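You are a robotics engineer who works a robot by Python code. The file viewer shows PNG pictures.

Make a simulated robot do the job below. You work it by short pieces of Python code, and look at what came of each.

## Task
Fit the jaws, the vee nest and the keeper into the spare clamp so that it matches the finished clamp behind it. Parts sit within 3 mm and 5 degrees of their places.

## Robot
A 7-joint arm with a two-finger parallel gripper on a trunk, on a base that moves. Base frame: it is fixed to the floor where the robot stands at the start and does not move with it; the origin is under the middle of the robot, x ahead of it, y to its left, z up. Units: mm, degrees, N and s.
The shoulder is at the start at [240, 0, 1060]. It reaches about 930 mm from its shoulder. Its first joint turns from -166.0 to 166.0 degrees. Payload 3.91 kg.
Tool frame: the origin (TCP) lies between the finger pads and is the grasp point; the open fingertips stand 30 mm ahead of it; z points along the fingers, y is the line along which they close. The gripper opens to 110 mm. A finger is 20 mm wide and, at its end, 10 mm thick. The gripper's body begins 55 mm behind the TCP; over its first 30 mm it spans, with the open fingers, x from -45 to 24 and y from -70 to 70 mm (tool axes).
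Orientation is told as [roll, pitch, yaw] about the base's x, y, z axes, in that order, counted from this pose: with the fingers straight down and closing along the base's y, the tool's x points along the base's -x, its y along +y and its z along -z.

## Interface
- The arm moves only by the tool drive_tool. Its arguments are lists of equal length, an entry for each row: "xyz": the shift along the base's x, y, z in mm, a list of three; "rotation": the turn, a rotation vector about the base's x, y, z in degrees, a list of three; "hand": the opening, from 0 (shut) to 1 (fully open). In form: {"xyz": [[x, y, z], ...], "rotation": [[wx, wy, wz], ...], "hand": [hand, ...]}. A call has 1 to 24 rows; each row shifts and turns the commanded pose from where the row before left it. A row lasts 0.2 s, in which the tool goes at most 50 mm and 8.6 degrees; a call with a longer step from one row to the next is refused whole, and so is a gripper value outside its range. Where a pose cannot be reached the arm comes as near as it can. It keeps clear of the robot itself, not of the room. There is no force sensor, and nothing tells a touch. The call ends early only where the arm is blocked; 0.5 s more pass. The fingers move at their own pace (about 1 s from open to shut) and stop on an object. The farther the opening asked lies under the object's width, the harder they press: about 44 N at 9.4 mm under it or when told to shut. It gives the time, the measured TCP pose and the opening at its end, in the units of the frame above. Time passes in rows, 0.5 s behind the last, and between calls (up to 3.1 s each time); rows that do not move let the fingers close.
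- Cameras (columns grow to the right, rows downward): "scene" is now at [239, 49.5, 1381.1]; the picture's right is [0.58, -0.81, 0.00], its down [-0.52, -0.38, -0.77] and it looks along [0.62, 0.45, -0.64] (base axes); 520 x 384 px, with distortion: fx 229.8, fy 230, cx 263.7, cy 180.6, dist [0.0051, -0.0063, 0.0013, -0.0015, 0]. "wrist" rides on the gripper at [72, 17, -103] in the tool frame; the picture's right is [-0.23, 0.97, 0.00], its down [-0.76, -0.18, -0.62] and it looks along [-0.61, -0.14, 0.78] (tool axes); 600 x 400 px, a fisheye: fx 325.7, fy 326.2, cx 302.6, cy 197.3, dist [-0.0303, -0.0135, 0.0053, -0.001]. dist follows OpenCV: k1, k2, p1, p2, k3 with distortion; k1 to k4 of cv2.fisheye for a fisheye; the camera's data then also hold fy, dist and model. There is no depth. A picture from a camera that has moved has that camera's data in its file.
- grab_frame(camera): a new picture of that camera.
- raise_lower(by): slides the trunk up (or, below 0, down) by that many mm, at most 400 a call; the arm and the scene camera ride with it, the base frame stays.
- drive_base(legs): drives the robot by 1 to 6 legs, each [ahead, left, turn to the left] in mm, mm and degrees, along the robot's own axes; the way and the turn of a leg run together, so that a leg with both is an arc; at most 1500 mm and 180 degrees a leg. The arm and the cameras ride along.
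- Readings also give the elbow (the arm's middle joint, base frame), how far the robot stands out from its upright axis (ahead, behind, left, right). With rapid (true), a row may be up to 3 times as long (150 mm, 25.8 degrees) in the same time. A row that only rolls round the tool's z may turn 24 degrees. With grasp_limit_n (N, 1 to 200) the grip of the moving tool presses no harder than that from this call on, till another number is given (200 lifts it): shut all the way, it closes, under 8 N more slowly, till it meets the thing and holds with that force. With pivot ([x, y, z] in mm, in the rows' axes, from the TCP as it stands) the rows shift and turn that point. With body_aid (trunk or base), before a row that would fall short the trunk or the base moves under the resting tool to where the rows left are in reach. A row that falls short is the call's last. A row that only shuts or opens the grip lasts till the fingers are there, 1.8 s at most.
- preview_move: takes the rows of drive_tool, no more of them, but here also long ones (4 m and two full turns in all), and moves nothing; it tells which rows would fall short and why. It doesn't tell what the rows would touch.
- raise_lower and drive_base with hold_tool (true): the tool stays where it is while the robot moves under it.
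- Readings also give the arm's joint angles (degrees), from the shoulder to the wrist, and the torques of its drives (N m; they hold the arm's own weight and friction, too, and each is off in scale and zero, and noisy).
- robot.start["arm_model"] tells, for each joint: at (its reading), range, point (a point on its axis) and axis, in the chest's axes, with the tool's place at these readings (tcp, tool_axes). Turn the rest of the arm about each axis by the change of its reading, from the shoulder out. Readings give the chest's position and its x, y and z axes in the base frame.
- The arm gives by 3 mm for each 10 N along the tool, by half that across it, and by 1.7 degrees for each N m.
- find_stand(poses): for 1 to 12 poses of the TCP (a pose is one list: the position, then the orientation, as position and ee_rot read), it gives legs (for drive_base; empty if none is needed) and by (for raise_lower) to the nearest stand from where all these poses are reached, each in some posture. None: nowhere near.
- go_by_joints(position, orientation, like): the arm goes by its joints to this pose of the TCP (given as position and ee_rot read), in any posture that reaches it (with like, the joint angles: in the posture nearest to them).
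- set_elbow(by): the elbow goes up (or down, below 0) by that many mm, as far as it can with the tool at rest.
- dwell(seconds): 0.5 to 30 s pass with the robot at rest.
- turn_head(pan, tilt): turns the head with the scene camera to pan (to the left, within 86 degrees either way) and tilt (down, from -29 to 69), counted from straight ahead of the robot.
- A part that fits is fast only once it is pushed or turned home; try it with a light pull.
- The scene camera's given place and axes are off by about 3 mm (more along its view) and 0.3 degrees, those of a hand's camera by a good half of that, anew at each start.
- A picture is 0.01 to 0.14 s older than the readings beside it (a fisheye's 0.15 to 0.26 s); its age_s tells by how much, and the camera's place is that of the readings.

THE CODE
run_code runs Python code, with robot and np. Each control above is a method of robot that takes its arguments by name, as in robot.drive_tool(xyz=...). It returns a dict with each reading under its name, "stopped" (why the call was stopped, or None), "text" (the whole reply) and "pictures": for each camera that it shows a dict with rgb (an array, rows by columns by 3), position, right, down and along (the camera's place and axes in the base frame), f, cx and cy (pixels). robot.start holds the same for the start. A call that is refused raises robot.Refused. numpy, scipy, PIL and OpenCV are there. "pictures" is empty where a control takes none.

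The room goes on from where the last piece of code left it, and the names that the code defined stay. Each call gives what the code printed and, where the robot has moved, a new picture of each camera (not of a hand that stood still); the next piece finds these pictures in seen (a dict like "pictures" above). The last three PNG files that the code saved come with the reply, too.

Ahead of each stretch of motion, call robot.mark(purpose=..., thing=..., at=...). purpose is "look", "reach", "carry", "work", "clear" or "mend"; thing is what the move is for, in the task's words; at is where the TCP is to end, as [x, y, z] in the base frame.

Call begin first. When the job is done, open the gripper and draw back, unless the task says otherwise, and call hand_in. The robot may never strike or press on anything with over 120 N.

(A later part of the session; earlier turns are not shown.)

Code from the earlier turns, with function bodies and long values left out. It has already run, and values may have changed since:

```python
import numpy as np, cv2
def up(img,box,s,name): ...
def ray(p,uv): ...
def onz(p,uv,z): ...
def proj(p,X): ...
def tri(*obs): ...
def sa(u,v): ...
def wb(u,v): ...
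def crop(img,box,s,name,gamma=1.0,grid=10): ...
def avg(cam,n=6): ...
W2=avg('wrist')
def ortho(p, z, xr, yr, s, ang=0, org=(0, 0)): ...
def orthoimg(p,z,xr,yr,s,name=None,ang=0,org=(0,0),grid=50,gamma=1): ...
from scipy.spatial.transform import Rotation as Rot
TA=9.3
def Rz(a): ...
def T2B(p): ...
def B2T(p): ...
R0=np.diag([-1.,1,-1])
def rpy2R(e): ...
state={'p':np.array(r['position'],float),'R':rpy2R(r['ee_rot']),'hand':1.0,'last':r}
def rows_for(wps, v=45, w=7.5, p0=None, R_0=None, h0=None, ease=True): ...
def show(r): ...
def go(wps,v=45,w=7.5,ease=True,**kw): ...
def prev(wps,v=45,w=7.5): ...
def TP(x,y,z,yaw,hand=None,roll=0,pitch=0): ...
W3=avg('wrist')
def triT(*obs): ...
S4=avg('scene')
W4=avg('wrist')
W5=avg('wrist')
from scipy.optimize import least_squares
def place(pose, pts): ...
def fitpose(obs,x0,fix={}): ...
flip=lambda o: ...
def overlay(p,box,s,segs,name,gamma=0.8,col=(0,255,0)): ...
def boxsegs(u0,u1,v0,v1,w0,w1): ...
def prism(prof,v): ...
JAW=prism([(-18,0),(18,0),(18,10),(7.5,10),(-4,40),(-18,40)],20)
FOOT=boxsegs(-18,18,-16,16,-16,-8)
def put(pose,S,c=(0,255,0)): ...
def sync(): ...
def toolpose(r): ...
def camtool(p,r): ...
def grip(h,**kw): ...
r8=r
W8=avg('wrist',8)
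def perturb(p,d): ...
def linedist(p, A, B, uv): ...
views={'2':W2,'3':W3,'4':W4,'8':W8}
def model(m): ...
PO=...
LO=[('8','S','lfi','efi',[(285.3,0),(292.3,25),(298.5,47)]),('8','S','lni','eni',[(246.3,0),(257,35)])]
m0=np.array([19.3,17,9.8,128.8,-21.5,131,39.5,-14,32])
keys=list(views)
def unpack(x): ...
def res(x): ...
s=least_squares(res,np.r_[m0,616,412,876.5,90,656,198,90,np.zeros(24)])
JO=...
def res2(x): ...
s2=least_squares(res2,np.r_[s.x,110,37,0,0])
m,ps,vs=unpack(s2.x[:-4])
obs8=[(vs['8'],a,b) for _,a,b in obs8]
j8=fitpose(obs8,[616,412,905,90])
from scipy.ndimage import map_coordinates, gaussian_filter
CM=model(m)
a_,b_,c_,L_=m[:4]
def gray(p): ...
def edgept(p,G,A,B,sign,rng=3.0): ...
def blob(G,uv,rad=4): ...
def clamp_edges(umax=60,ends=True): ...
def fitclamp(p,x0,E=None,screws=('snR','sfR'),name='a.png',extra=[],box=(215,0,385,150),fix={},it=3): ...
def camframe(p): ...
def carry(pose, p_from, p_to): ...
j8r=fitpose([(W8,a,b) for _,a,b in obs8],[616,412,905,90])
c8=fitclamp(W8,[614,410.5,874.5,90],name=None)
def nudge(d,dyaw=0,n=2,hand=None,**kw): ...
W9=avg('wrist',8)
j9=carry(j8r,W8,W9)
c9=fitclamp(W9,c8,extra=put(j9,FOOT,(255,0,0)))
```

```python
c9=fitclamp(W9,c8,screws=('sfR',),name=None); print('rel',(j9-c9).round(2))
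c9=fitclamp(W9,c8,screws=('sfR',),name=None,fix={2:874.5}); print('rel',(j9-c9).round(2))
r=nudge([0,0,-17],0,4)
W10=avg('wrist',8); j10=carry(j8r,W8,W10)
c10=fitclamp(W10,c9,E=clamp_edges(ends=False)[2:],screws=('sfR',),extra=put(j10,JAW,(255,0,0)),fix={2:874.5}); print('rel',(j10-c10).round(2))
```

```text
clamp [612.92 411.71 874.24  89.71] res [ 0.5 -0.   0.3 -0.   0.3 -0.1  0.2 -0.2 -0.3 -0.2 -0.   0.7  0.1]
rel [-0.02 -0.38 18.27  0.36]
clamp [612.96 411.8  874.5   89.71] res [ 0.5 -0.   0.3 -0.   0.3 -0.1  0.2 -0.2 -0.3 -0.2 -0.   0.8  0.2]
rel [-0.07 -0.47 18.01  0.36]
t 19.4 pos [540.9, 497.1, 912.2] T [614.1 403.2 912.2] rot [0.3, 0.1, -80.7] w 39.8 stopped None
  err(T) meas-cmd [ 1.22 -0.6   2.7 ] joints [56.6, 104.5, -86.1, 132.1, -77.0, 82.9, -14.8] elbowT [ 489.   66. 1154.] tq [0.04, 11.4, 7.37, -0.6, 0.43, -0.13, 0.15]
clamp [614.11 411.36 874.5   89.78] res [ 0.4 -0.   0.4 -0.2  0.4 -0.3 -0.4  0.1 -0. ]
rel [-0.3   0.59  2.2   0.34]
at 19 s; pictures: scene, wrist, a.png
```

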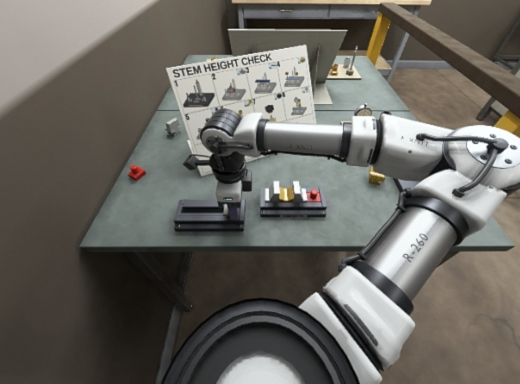

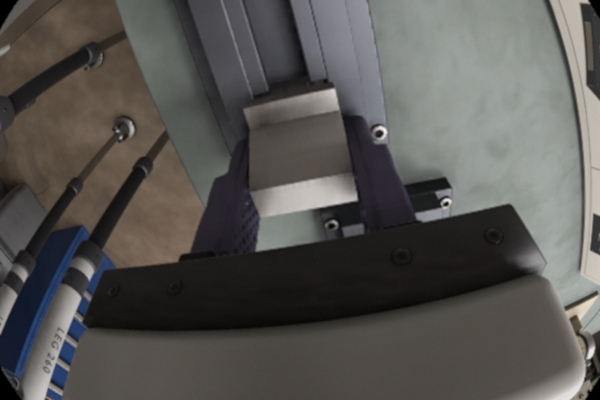

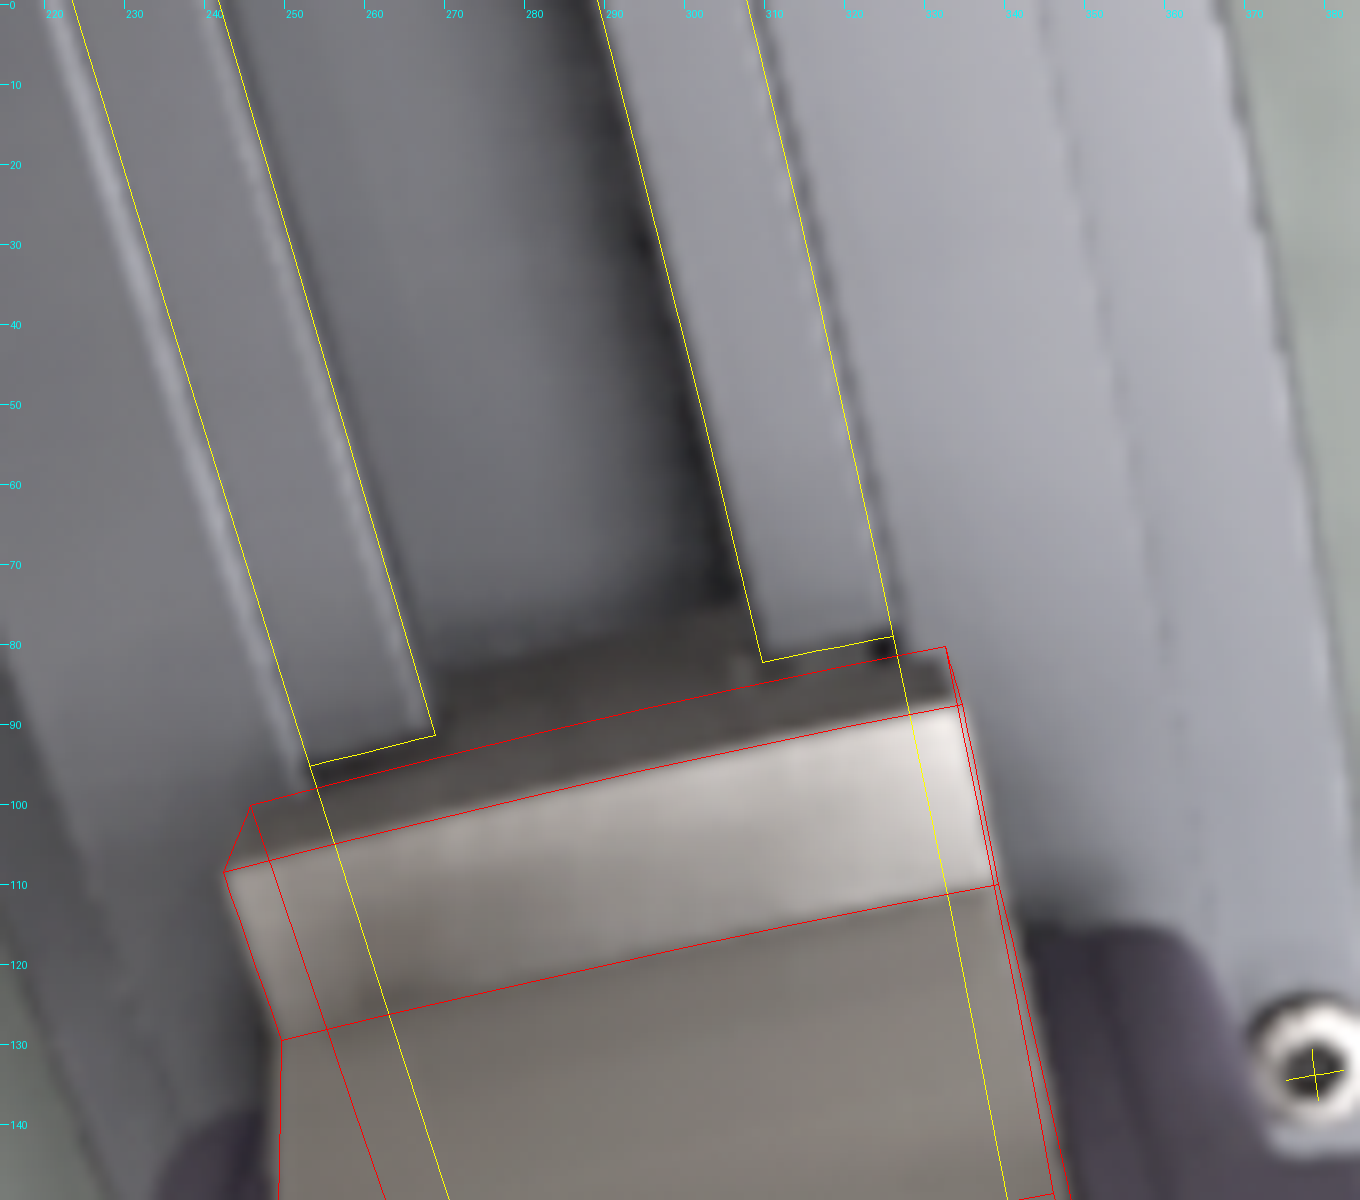

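```python
r=nudge([0,0,-3.2],0,2)
W11=avg('wrist',8); j11=carry(j8r,W8,W11)
c11=fitclamp(W11,c10,E=clamp_edges(ends=False)[2:],screws=('sfR',),name=None); print('rel',(j11-c11).round(2))
c11=fitclamp(W11,c10,E=clamp_edges(ends=False)[2:],screws=('sfR',),extra=put(j11,JAW,(255,0,0)),fix={2:874.5}); print('rel',(j11-c11).round(2))
print(B2T(W10['position']),B2T(W11['position']))
for W in (W9,W10,W11): print(blob(gray(W),proj(W,place(c11,CM['sfR']))[0]).round(2))
```

```text
t 20.0 pos [540.9, 497.2, 912.1] T [614.1 403.3 912.1] rot [0.4, 0.3, -80.6] w 39.8 stopped None
  err(T) meas-cmd [ 1.24 -0.5   5.8 ] joints [56.6, 104.4, -86.2, 132.1, -77.0, 82.9, -14.9] elbowT [ 489.   65. 1151.] tq [-0.21, 10.24, 5.16, 0.19, 0.55, -0.27, 0.07]
clamp [614.03 412.97 878.63  89.34] res [ 0.3  0.3  0.3  0.1 -0.  -0.3 -0.4  0.3 -0. ]
rel [-0.23 -0.97 -2.04  0.81]
clamp [614.2  409.99 874.5   90.3 ] res [ 0.8 -0.5  1.  -0.4  1.  -0.4 -0.3  0.1 -0. ]
rel [-0.39  2.01  2.09 -0.16]
[ 630.22526997  476.11133057 1014.9       ] [ 630.29163477  475.89779904 1014.9       ]
[372.13 119.95]
[378.75 133.92]
[379.63 135.76]
at 20 s; pictures: scene, wrist, a.png
```

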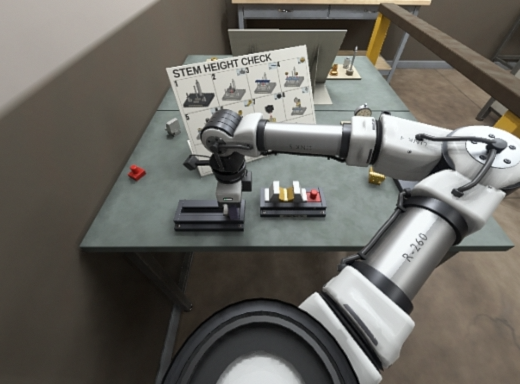

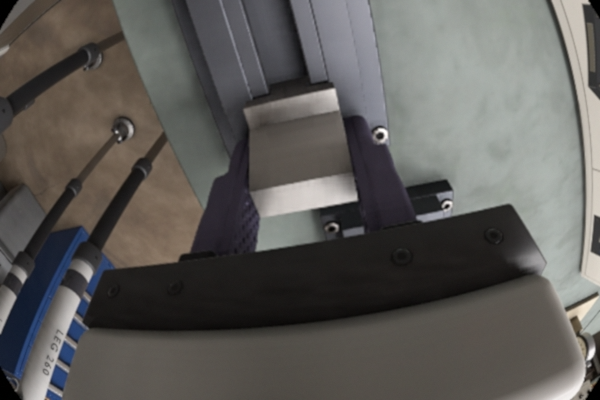

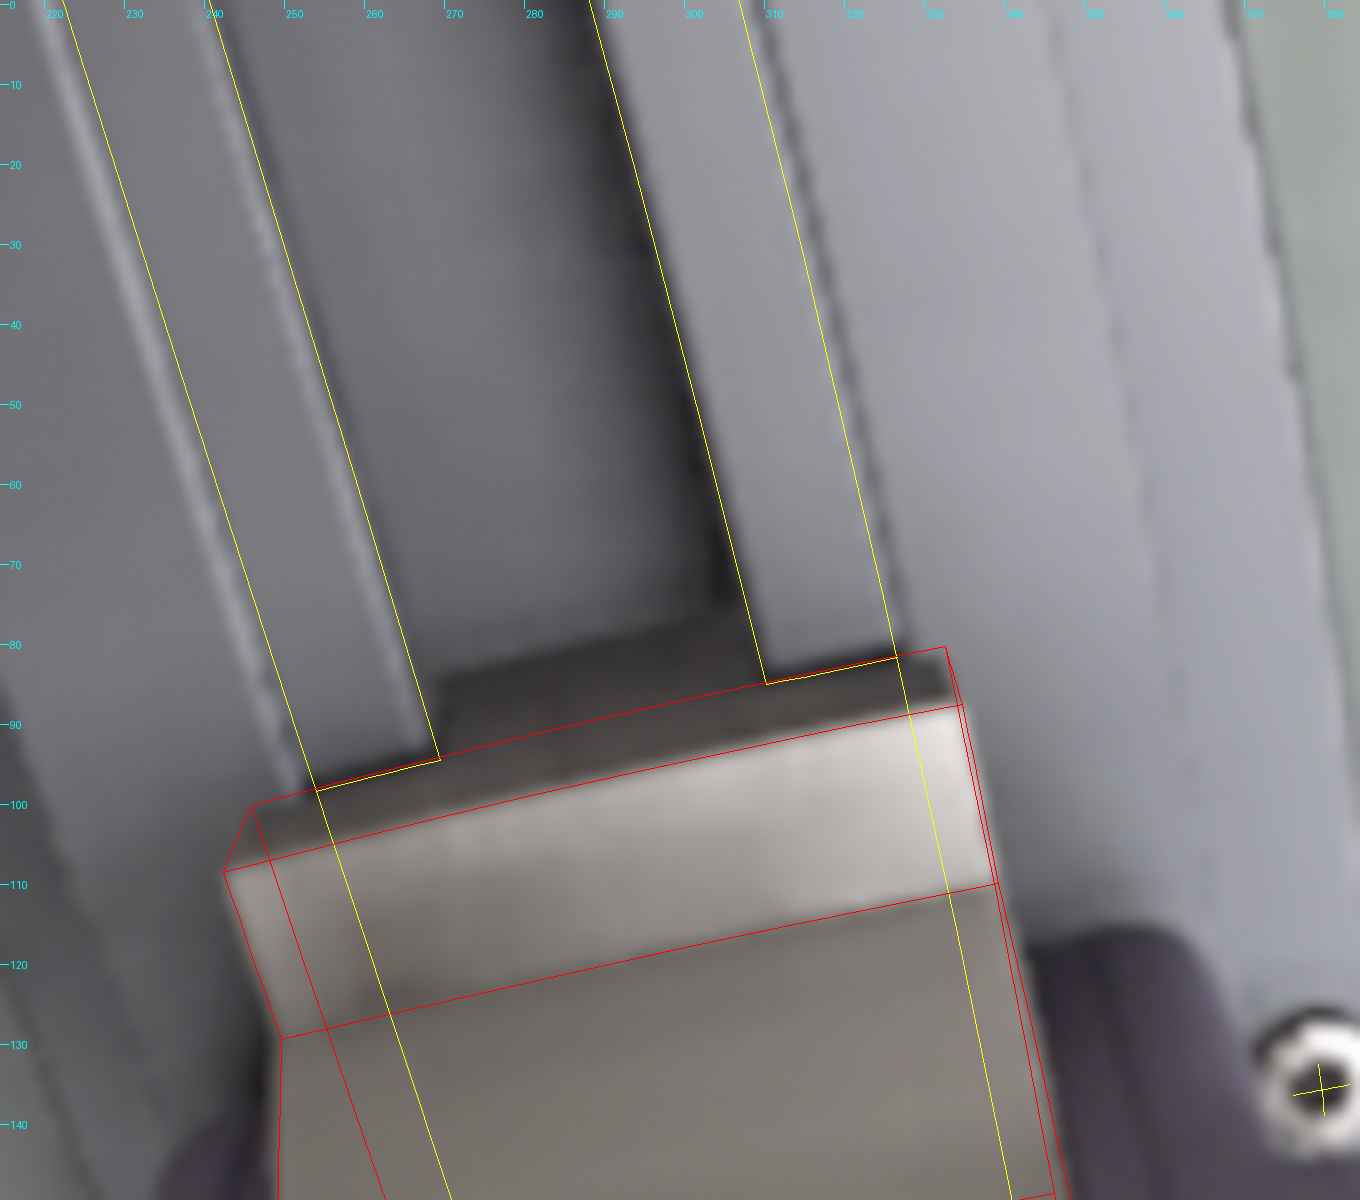

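```python
robot.mark(purpose="work",thing="first jaw: slide to the far end of the slot",at=T2B([614,513,912]).tolist())
r=nudge([0.1,7,1.2],0,2)
W12=avg('wrist',8); j12=carry(j8r,W8,W12)
c12=fitclamp(W12,c10,E=clamp_edges(75,ends=False)[4:],screws=('sfR',),extra=put(j12,JAW,(255,0,0)),fix={2:876},box=(215,0,395,170)); print('rel',(j12-c12).round(2))
```

```text
t 20.7 pos [540.9, 504.3, 911.9] T [615.3 410.3 911.9] rot [0.4, 0.3, -80.6] w 39.8 stopped None
  err(T) meas-cmd [ 2.29 -0.49  4.4 ] joints [55.4, 103.9, -86.0, 131.8, -77.2, 83.5, -13.9] elbowT [ 494.   69. 1149.] tq [-1.05, 10.19, 5.4, 0.07, 0.72, -0.67, 0.04]
clamp [613.82 414.07 876.    90.05] res [ 0.5 -0.6  0.5 -0.6  0.6 -0.6 -0.   0. ]
rel [-0.46  4.93  0.98 -0.02]
at 21 s; pictures: scene, wrist, a.png
```

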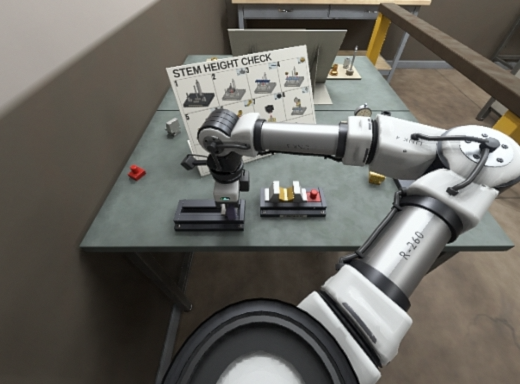

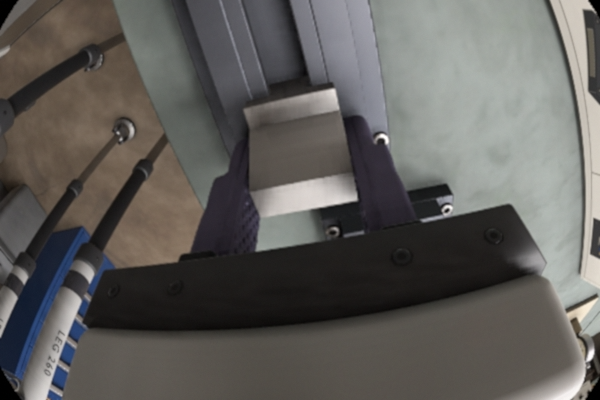

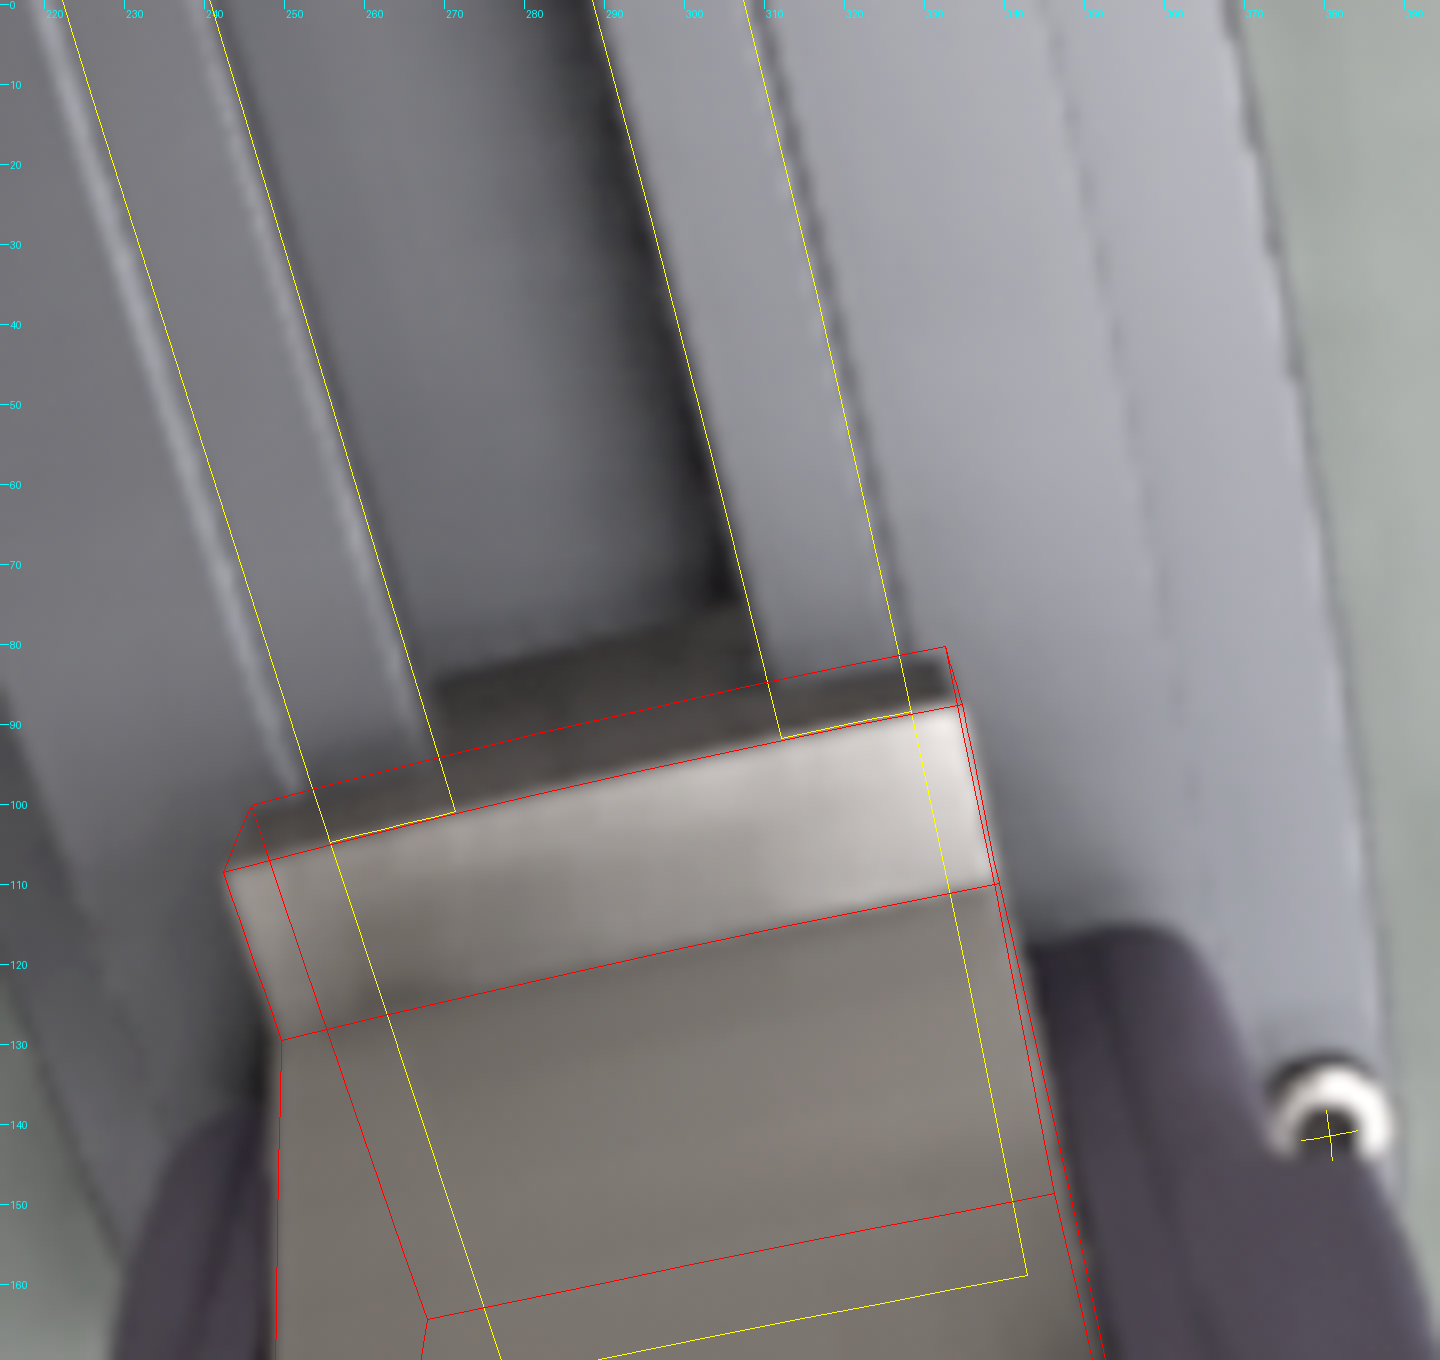

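```python
def steps(ds,hand=None,**kw):
    h=state['hand'] if hand is None else hand
    D=[T2B(d) for d in ds]
    r=robot.drive_tool(xyz=[d.tolist() for d in D],rotation=[[0,0,0]]*len(D),hand=[h]*len(D),**kw)
    state.update(p=state['p']+np.sum(D,0),hand=h,last=r); show(r)
    if r['stopped']: print(r['text'])
    return r
r=steps([[0.002*s_,s_,0.005*s_] for s_ in (6,12,14,14,14,14,12,9,6,3,2)])
W13=avg('wrist',8); S13=avg('scene')
crop(W13['rgb'],(180,0,420,230),6,'a.png',0.7)
crop(S13['rgb'],(160,150,340,240),7,'b.png',0.7)
```

```text
t 23.2 pos [524.3, 605.5, 911.9] T [615.3 512.8 911.9] rot [0.2, -0.2, -80.6] w 39.8 stopped None
  err(T) meas-cmd [ 2.05 -3.94  3.87] joints [36.4, 105.5, -88.5, 125.1, -76.6, 82.6, -2.1] elbowT [ 571.  161. 1155.] tq [-3.88, 11.12, 8.23, -1.29, 0.16, -2.5, 0.12]
at 23 s; pictures: scene, wrist, a.png, b.png
```

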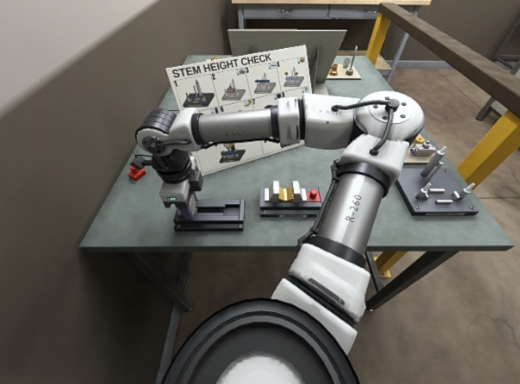

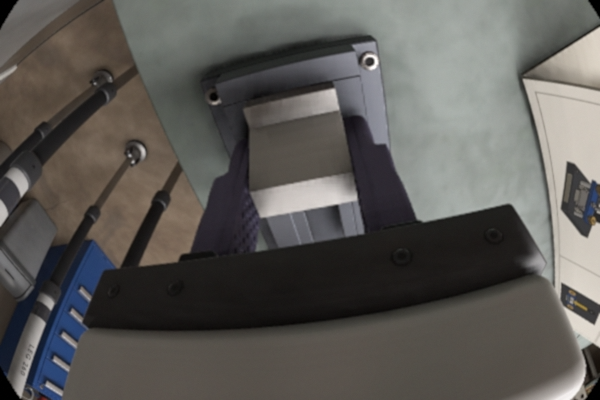

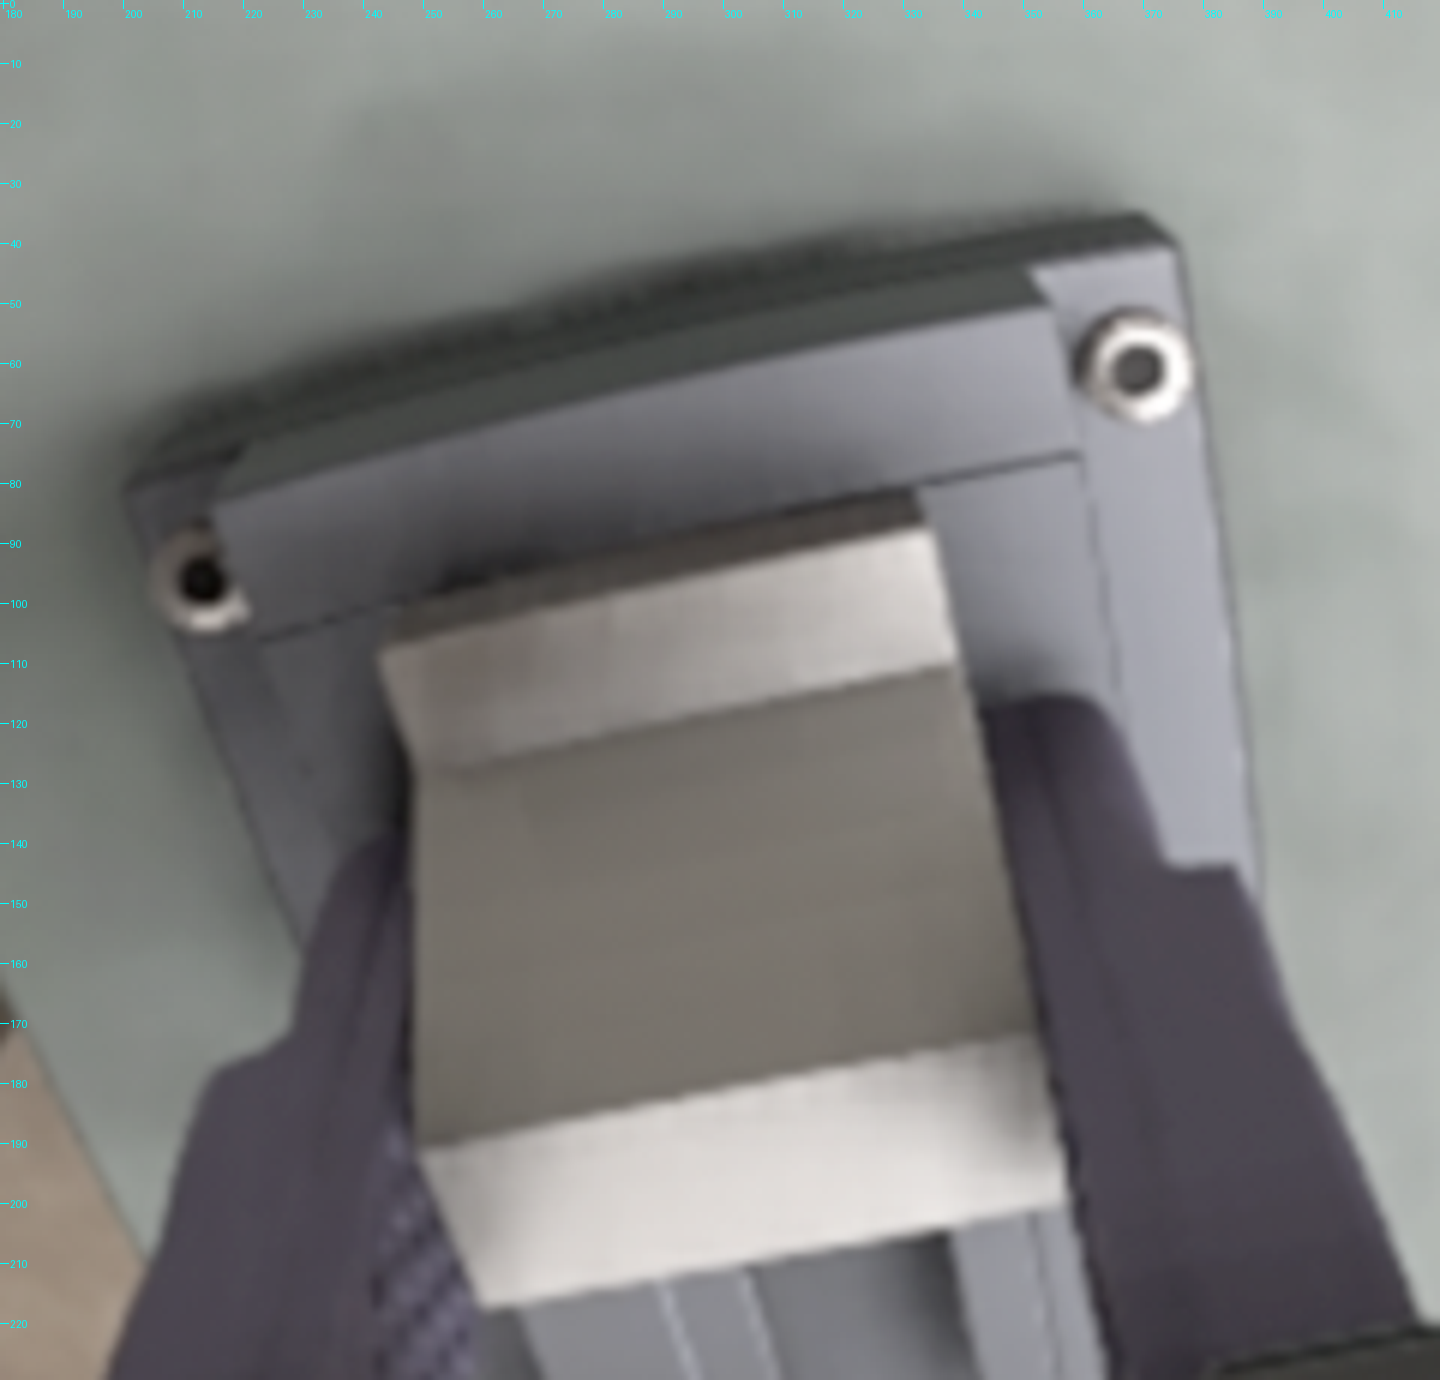

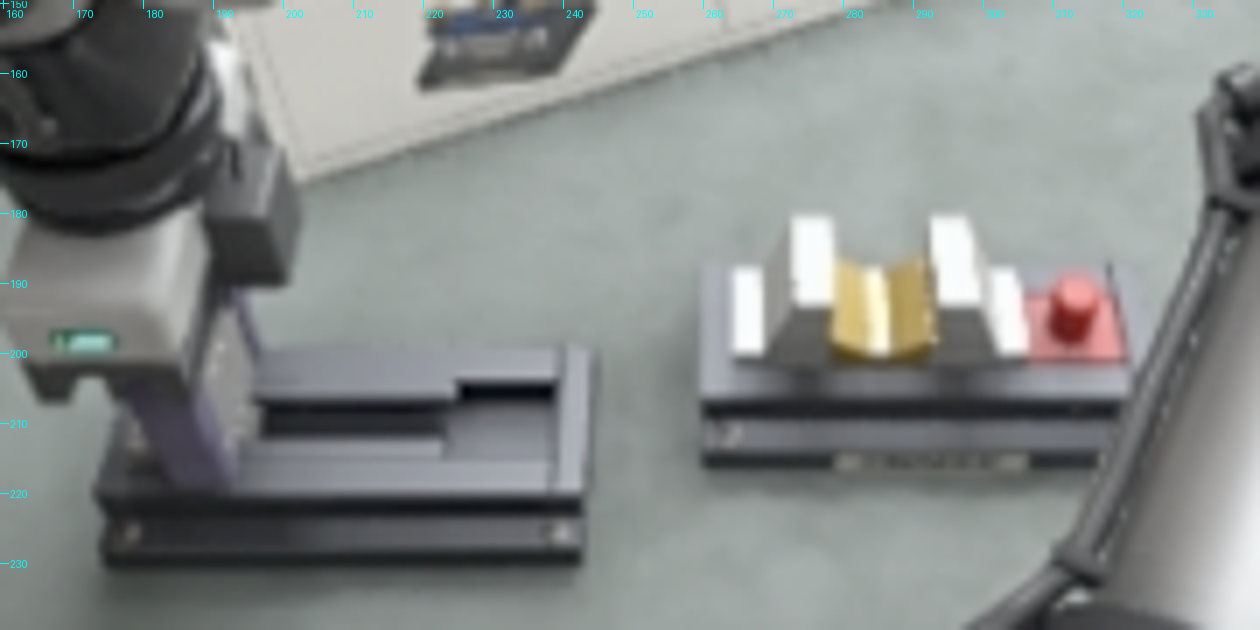

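```python
NEST=prism([(-18,0),(18,0),(18,19.5),(3.5,10),(-3.5,10),(-18,19.5)],20)
# +u = toward the robot-side end face (azimuth about 175 in the table frame); v = left of u
obsn=[(W5,(18,-16,-15),(320.3,199.3)),(W5,(18,16,-15),(297.5,219.5)),(W5,(-18,-16,-15),(349,217)),(W5,(18,-20,19.5),(324.5,223.3)),(W5,(3.5,-20,10),(337,222.5))]
n1=fitpose(obsn,[750,0,862,170],fix={2:862.5})
overlay(W5,(280,185,370,250),12,put(n1,NEST)+put(n1,FOOT,(255,0,0)),'a.png',0.7)
overlay(S4,(355,155,400,195),20,put(n1,NEST)+put(n1,FOOT,(255,0,0)),'b.png',0.7)
for uv in [(361.5,34.3),(390.5,85.5),(339.7,43.7),(331,48.3),(371,91.5),(362.3,96.3),(312,64.5),(346.8,111)]:
    print(uv,[((B2T(onz(vs['4'],uv,ps['F'][2]+w))-ps['F'][:3])@Rz(ps['F'][3])).round(1) for w in (9.5,19)])
```

```text
pose [741.82  -6.2  862.5  162.79] rms 0.68 [-0.8 -1.1 -0.7  0.4  1.   0.4 -0.  -0.1  0.5  0.7]
(361.5, 34.3) [array([92.1, 17.9,  9.5]), array([91.6, 20.2, 19. ])]
(390.5, 85.5) [array([ 90.8, -23.2,   9.5]), array([ 90.3, -19. ,  19. ])]
(339.7, 43.7) [array([76.9, 19.8,  9.5]), array([77., 22., 19.])]
(331, 48.3) [array([70.5, 20.2,  9.5]), array([71. , 22.4, 19. ])]
(371, 91.5) [array([ 77. , -19.9,   9.5]), array([ 77.1, -15.9,  19. ])]
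(362.3, 96.3) [array([ 70.1, -19.8,   9.5]), array([ 70.6, -15.8,  19. ])]
(312, 64.5) [array([54.3, 17.7,  9.5]), array([55.5, 20. , 19. ])]
(346.8, 111) [array([ 55.4, -23.4,   9.5]), array([ 56.6, -19.3,  19. ])]
at 23 s; pictures: a.png, b.png
```

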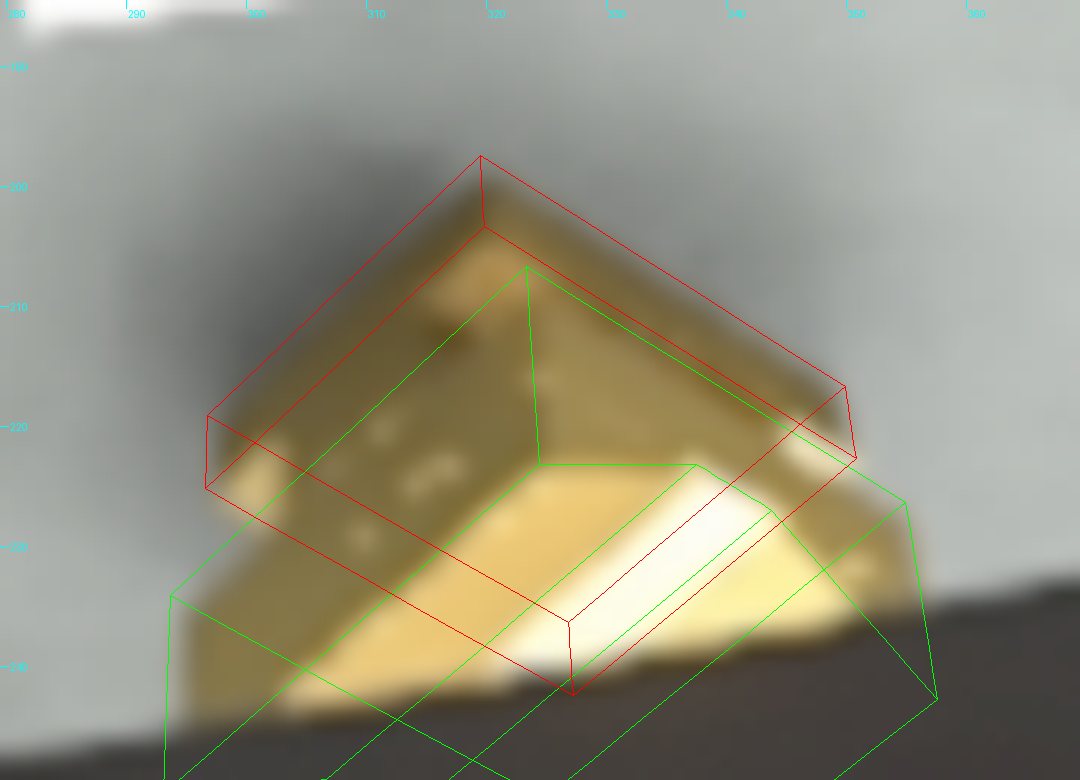

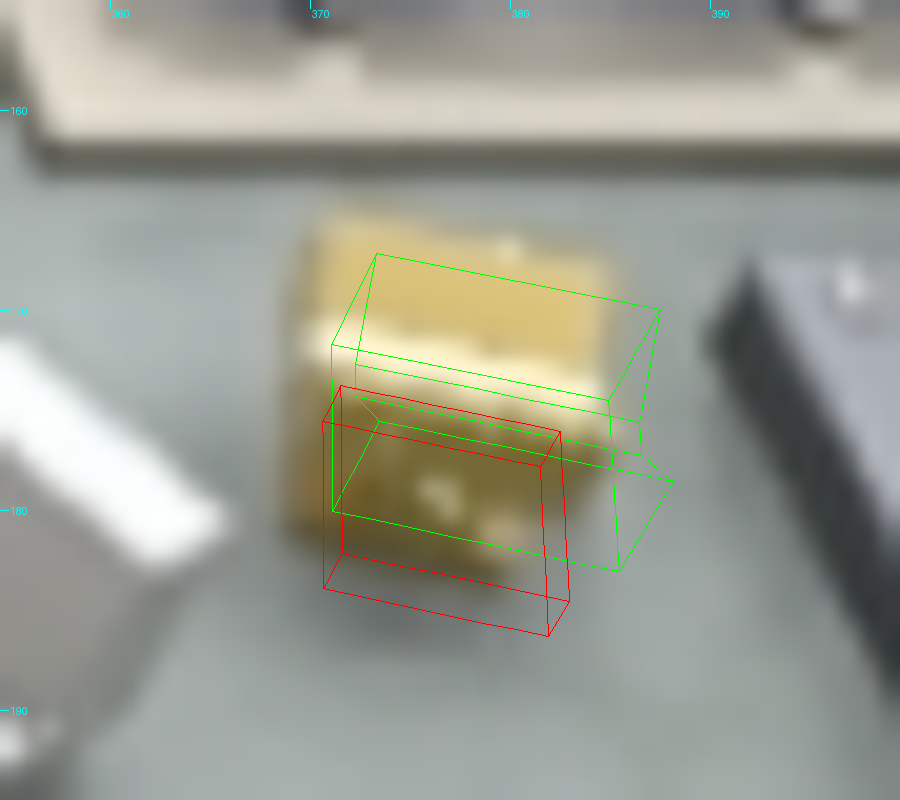

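```python
print('plate far-left top corner',B2T(onz(S4,(392+2.3,167.5+2.3),866)).round(0), 'near-left',B2T(onz(S4,(413,213),866)).round(0))
robot.mark(purpose="clear",thing="first jaw",at=T2B([614,511,965]).tolist())
r=robot.drive_tool(xyz=[T2B([0,-2.5,1]).tolist(),[0,0,0]],rotation=[[0,0,0]]*2,hand=[0,0.54]); state.update(p=state['p']+T2B([0,-2.5,1]),hand=0.54,last=r); show(r)
W14=avg('wrist',4)
pT=B2T(state['p'])
robot.mark(purpose="reach",thing="vee nest",at=T2B([742,-6,896]).tolist())
wps=[TP(pT[0],pT[1],950,-90.3,0.54),TP(620,470,985,-83),TP(690,190,990,-45),TP(730,15,975,-19),TP(736,-4,950,-17)]
prev(wps)
r=go(wps)
W15=avg('wrist',8);S15=avg('scene');r15=r
overlay(W15,(200,30,420,220),6,put(n1,NEST)+put(n1,FOOT,(255,0,0)),'a.png',0.8)
crop(S15['rgb'],(160,150,340,240),7,'b.png',0.7)
```

```text
plate far-left top corner [770. -64. 866.] near-left [612. -53. 866.]
t 24.1 pos [522.9, 607.3, 910.9] T [614.2 514.8 910.9] rot [0.2, 0.1, -80.6] w 59.7 stopped None
  err(T) meas-cmd [0.96 0.56 1.87] joints [36.7, 105.3, -88.6, 125.4, -76.8, 82.2, -2.1] elbowT [ 570.  159. 1155.] tq [0.16, 12.92, 8.64, -1.51, -0.14, -0.3, 0.1]
15 every row is in reach
t 27.6 pos [728.3, 114.3, 949.1] T [737.2  -4.9 949.1] rot [0.2, 0.0, -7.5] w 59.7 stopped None
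  err(T) meas-cmd [ 1.2 -0.9 -0.9] joints [77.4, 95.2, -82.4, 82.4, -85.5, 98.1, -157.4] elbowT [ 381.   -7. 1100.] tq [0.29, 18.72, 9.16, -0.4, -0.15, -0.28, 0.07]
at 28 s; pictures: scene, wrist, a.png, b.png
```

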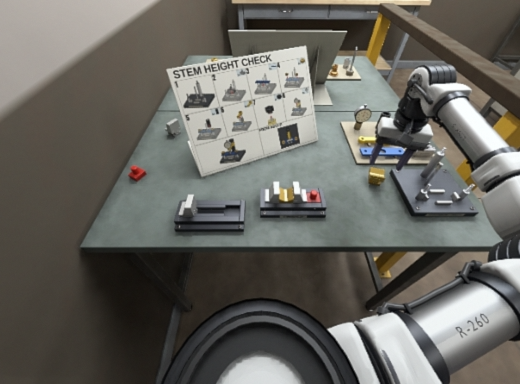

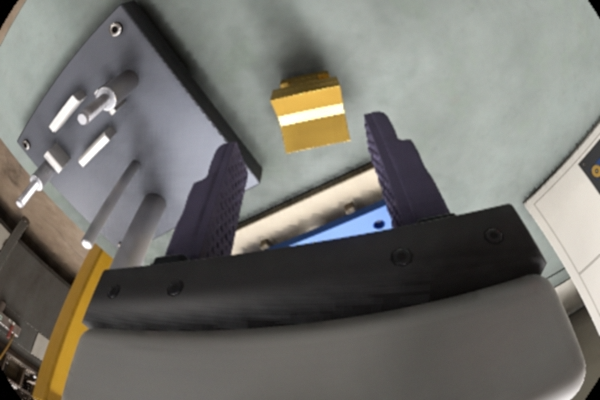

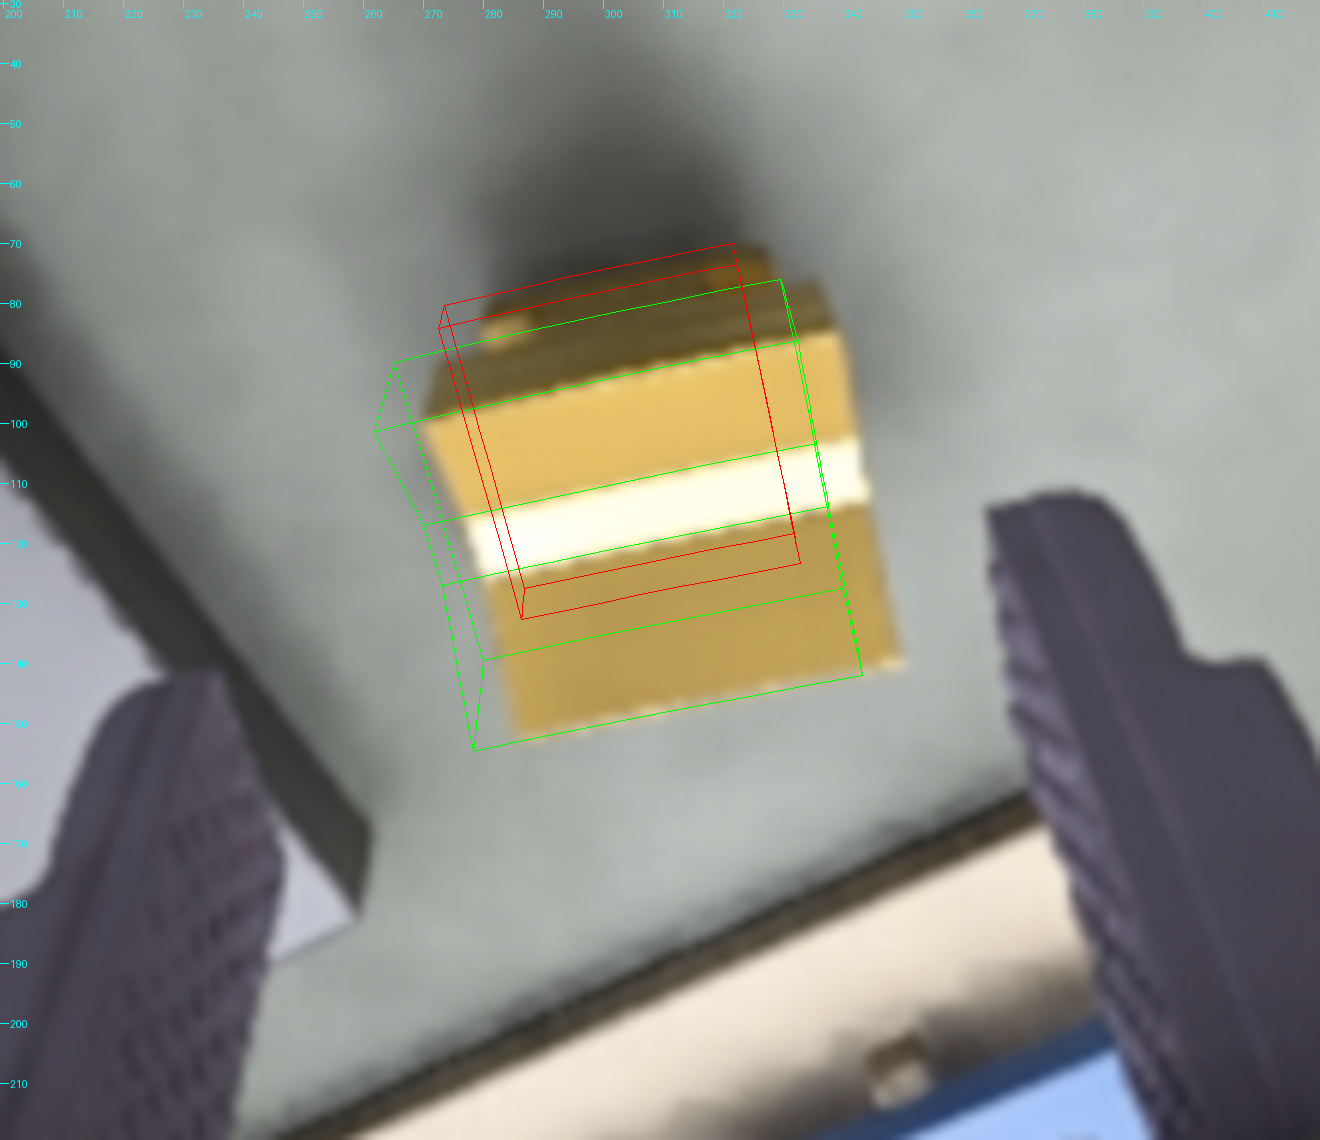

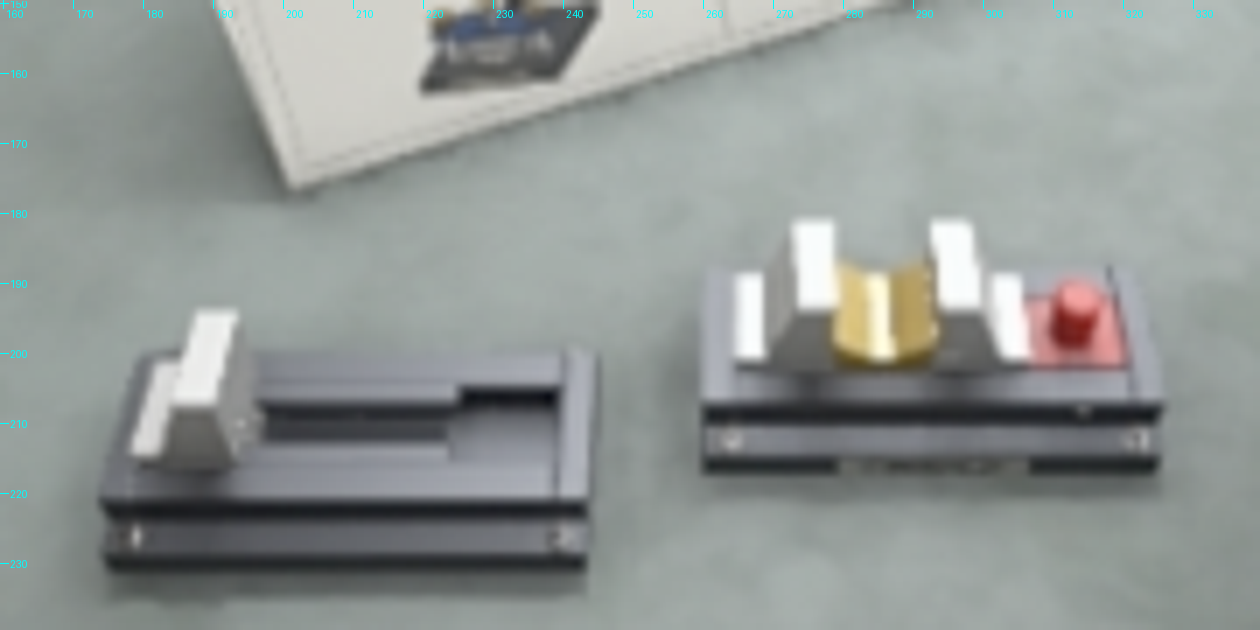

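```python
obsn=[(W15,(18,20,19.5),(269.7,99.8)),(W15,(18,-20,19.5),(339.2,84.5)),(W15,(3.5,20,9.5),(277.3,116)),(W15,(3.5,-20,9.5),(342.2,102.3)),(W15,(-3.5,20,9.5),(280.3,126.3)),(W15,(-3.5,-20,9.5),(344.5,112.7)),(W15,(-18,20,19.5),(285.3,153.5)),(W15,(-18,-20,19.5),(350.3,140)),(W15,(18,-20,1.5),(336,76))]
n15=fitpose(obsn,[742,-3,862,163])
# gripper frame from the held jaw
Ct=camtool(W8,r8)
def tipfit(uvR,uvL,w):
    f=lambda x: np.r_[proj(Ct,[x[0],x[1]+w/2,x[2]])[0]-uvR,proj(Ct,[x[0],x[1]-w/2,x[2]])[0]-uvL]
    s=least_squares(f,[10,0,30]); return s.x.round(2),s.fun.round(2)
print(tipfit((416.3,105.5),(189.3,153.6),110))
t8,R8=toolpose(r8); print('jaw origin in tool',(R8.T@(T2B(j8r[:3])-t8)).round(2))
print('plate edge',B2T(onz(W15,[(261,167.5),(200,89)],847.5)).round(1))
crop(W2['rgb'],(405,95,445,150),16,'a.png',0.7,5);crop(W2['rgb'],(170,145,210,200),16,'b.png',0.7,5)
```

```text
pose [743.74  -2.49 861.18 163.35] rms 0.37 [-0.4  0.7  0.3  0.6 -0.  -0.2 -0.  -0.4 -0.  -0.6 -0.3 -0.4  0.4 -0.
 -0.1  0.4  0.3 -0.3]
(array([ 9.92, -0.65, 28.02]), array([ 0.06,  0.44, -0.12, -0.46]))
jaw origin in tool [ 8.44 -0.97 33.87]
plate edge [[772.4 -60.8 847.5]
 [697.3 -61.2 847.5]]
at 28 s; pictures: a.png, b.png
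```

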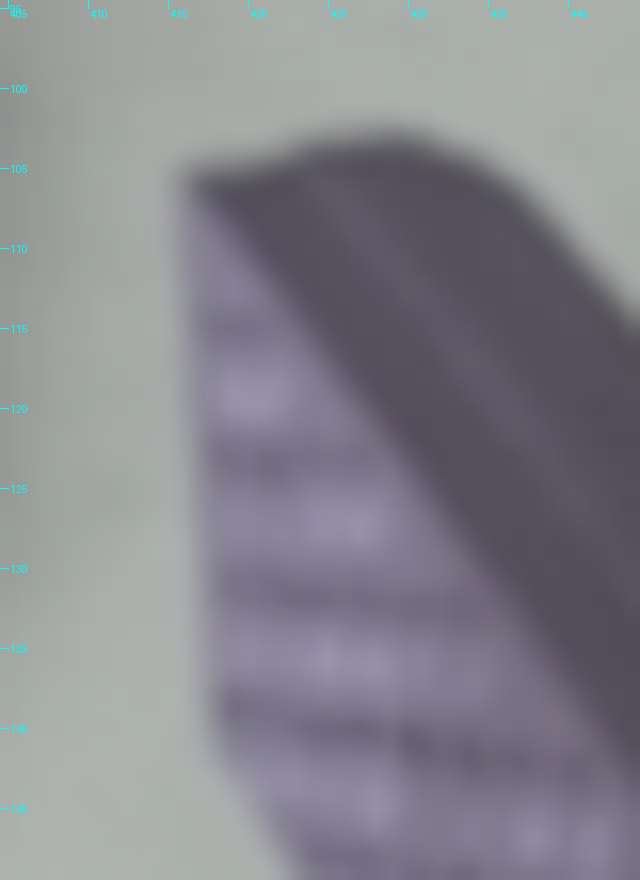

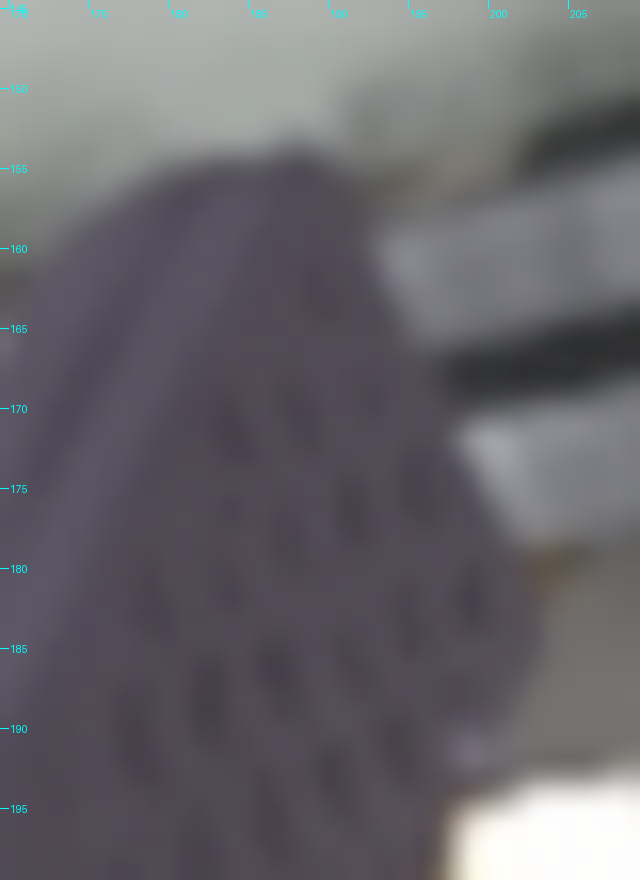

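```python
def intool(pose,r):
    t,R=toolpose(r); u=R.T@T2B(Rz(pose[3])@[1,0,0]); return (R.T@(T2B(pose[:3])-t)).round(2), round(float(np.degrees(np.arctan2(u[1],u[0]))),2)
def delta_to(pose,r,want):
    # shift (table axes) and yaw that put the part's origin at 'want' in the tool frame, its u along the tool's x
    yaw=pose[3]-180; cur=r['ee_rot'][2]-TA
    Rn=Rz(yaw)@R0
    tgt=np.array(pose[:3])-Rn@np.array(want,float)
    return tgt-B2T(r['position']), (yaw-cur+180)%360-180
print(intool(n15,r15),intool(j8r,r8))
d,dy=delta_to(n15,r15,[0,-0.9,32]); print(d,dy)
p0=B2T(state['p']); y0=state['R'].as_euler('xyz',degrees=True)[2]-TA; print(p0,y0)
r=go([TP(*(p0+[d[0],d[1],-22]),y0+dy,0.52),TP(*(p0+d),y0+dy,0.50)],v=20)
W16=avg('wrist',8); r16=r
overlay(W16,(220,50,400,220),7,put(n15,NEST)+put(n15,FOOT,(255,0,0)),'a.png',0.8)
```

```text
(array([-5.57,  3.89, 87.93]), -0.15) (array([ 8.44, -0.97, 33.87]), -0.05)
[  6.80271434   3.26591836 -55.91739584] 0.15078637106546466
[736.  -4. 950.] -17.0
t 28.7 pos [735.4, 118.5, 893.7] T [744.9  -1.9 893.7] rot [0.2, 0.0, -7.5] w 55.2 stopped None
  err(T) meas-cmd [ 2.08 -1.17 -0.38] joints [76.9, 91.4, -86.0, 83.2, -88.9, 94.0, -156.9] elbowT [ 385.   -7. 1076.] tq [0.76, 18.01, 9.4, 0.37, -0.14, -0.27, 0.11]
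at 29 s; pictures: scene, wrist, a.png
```

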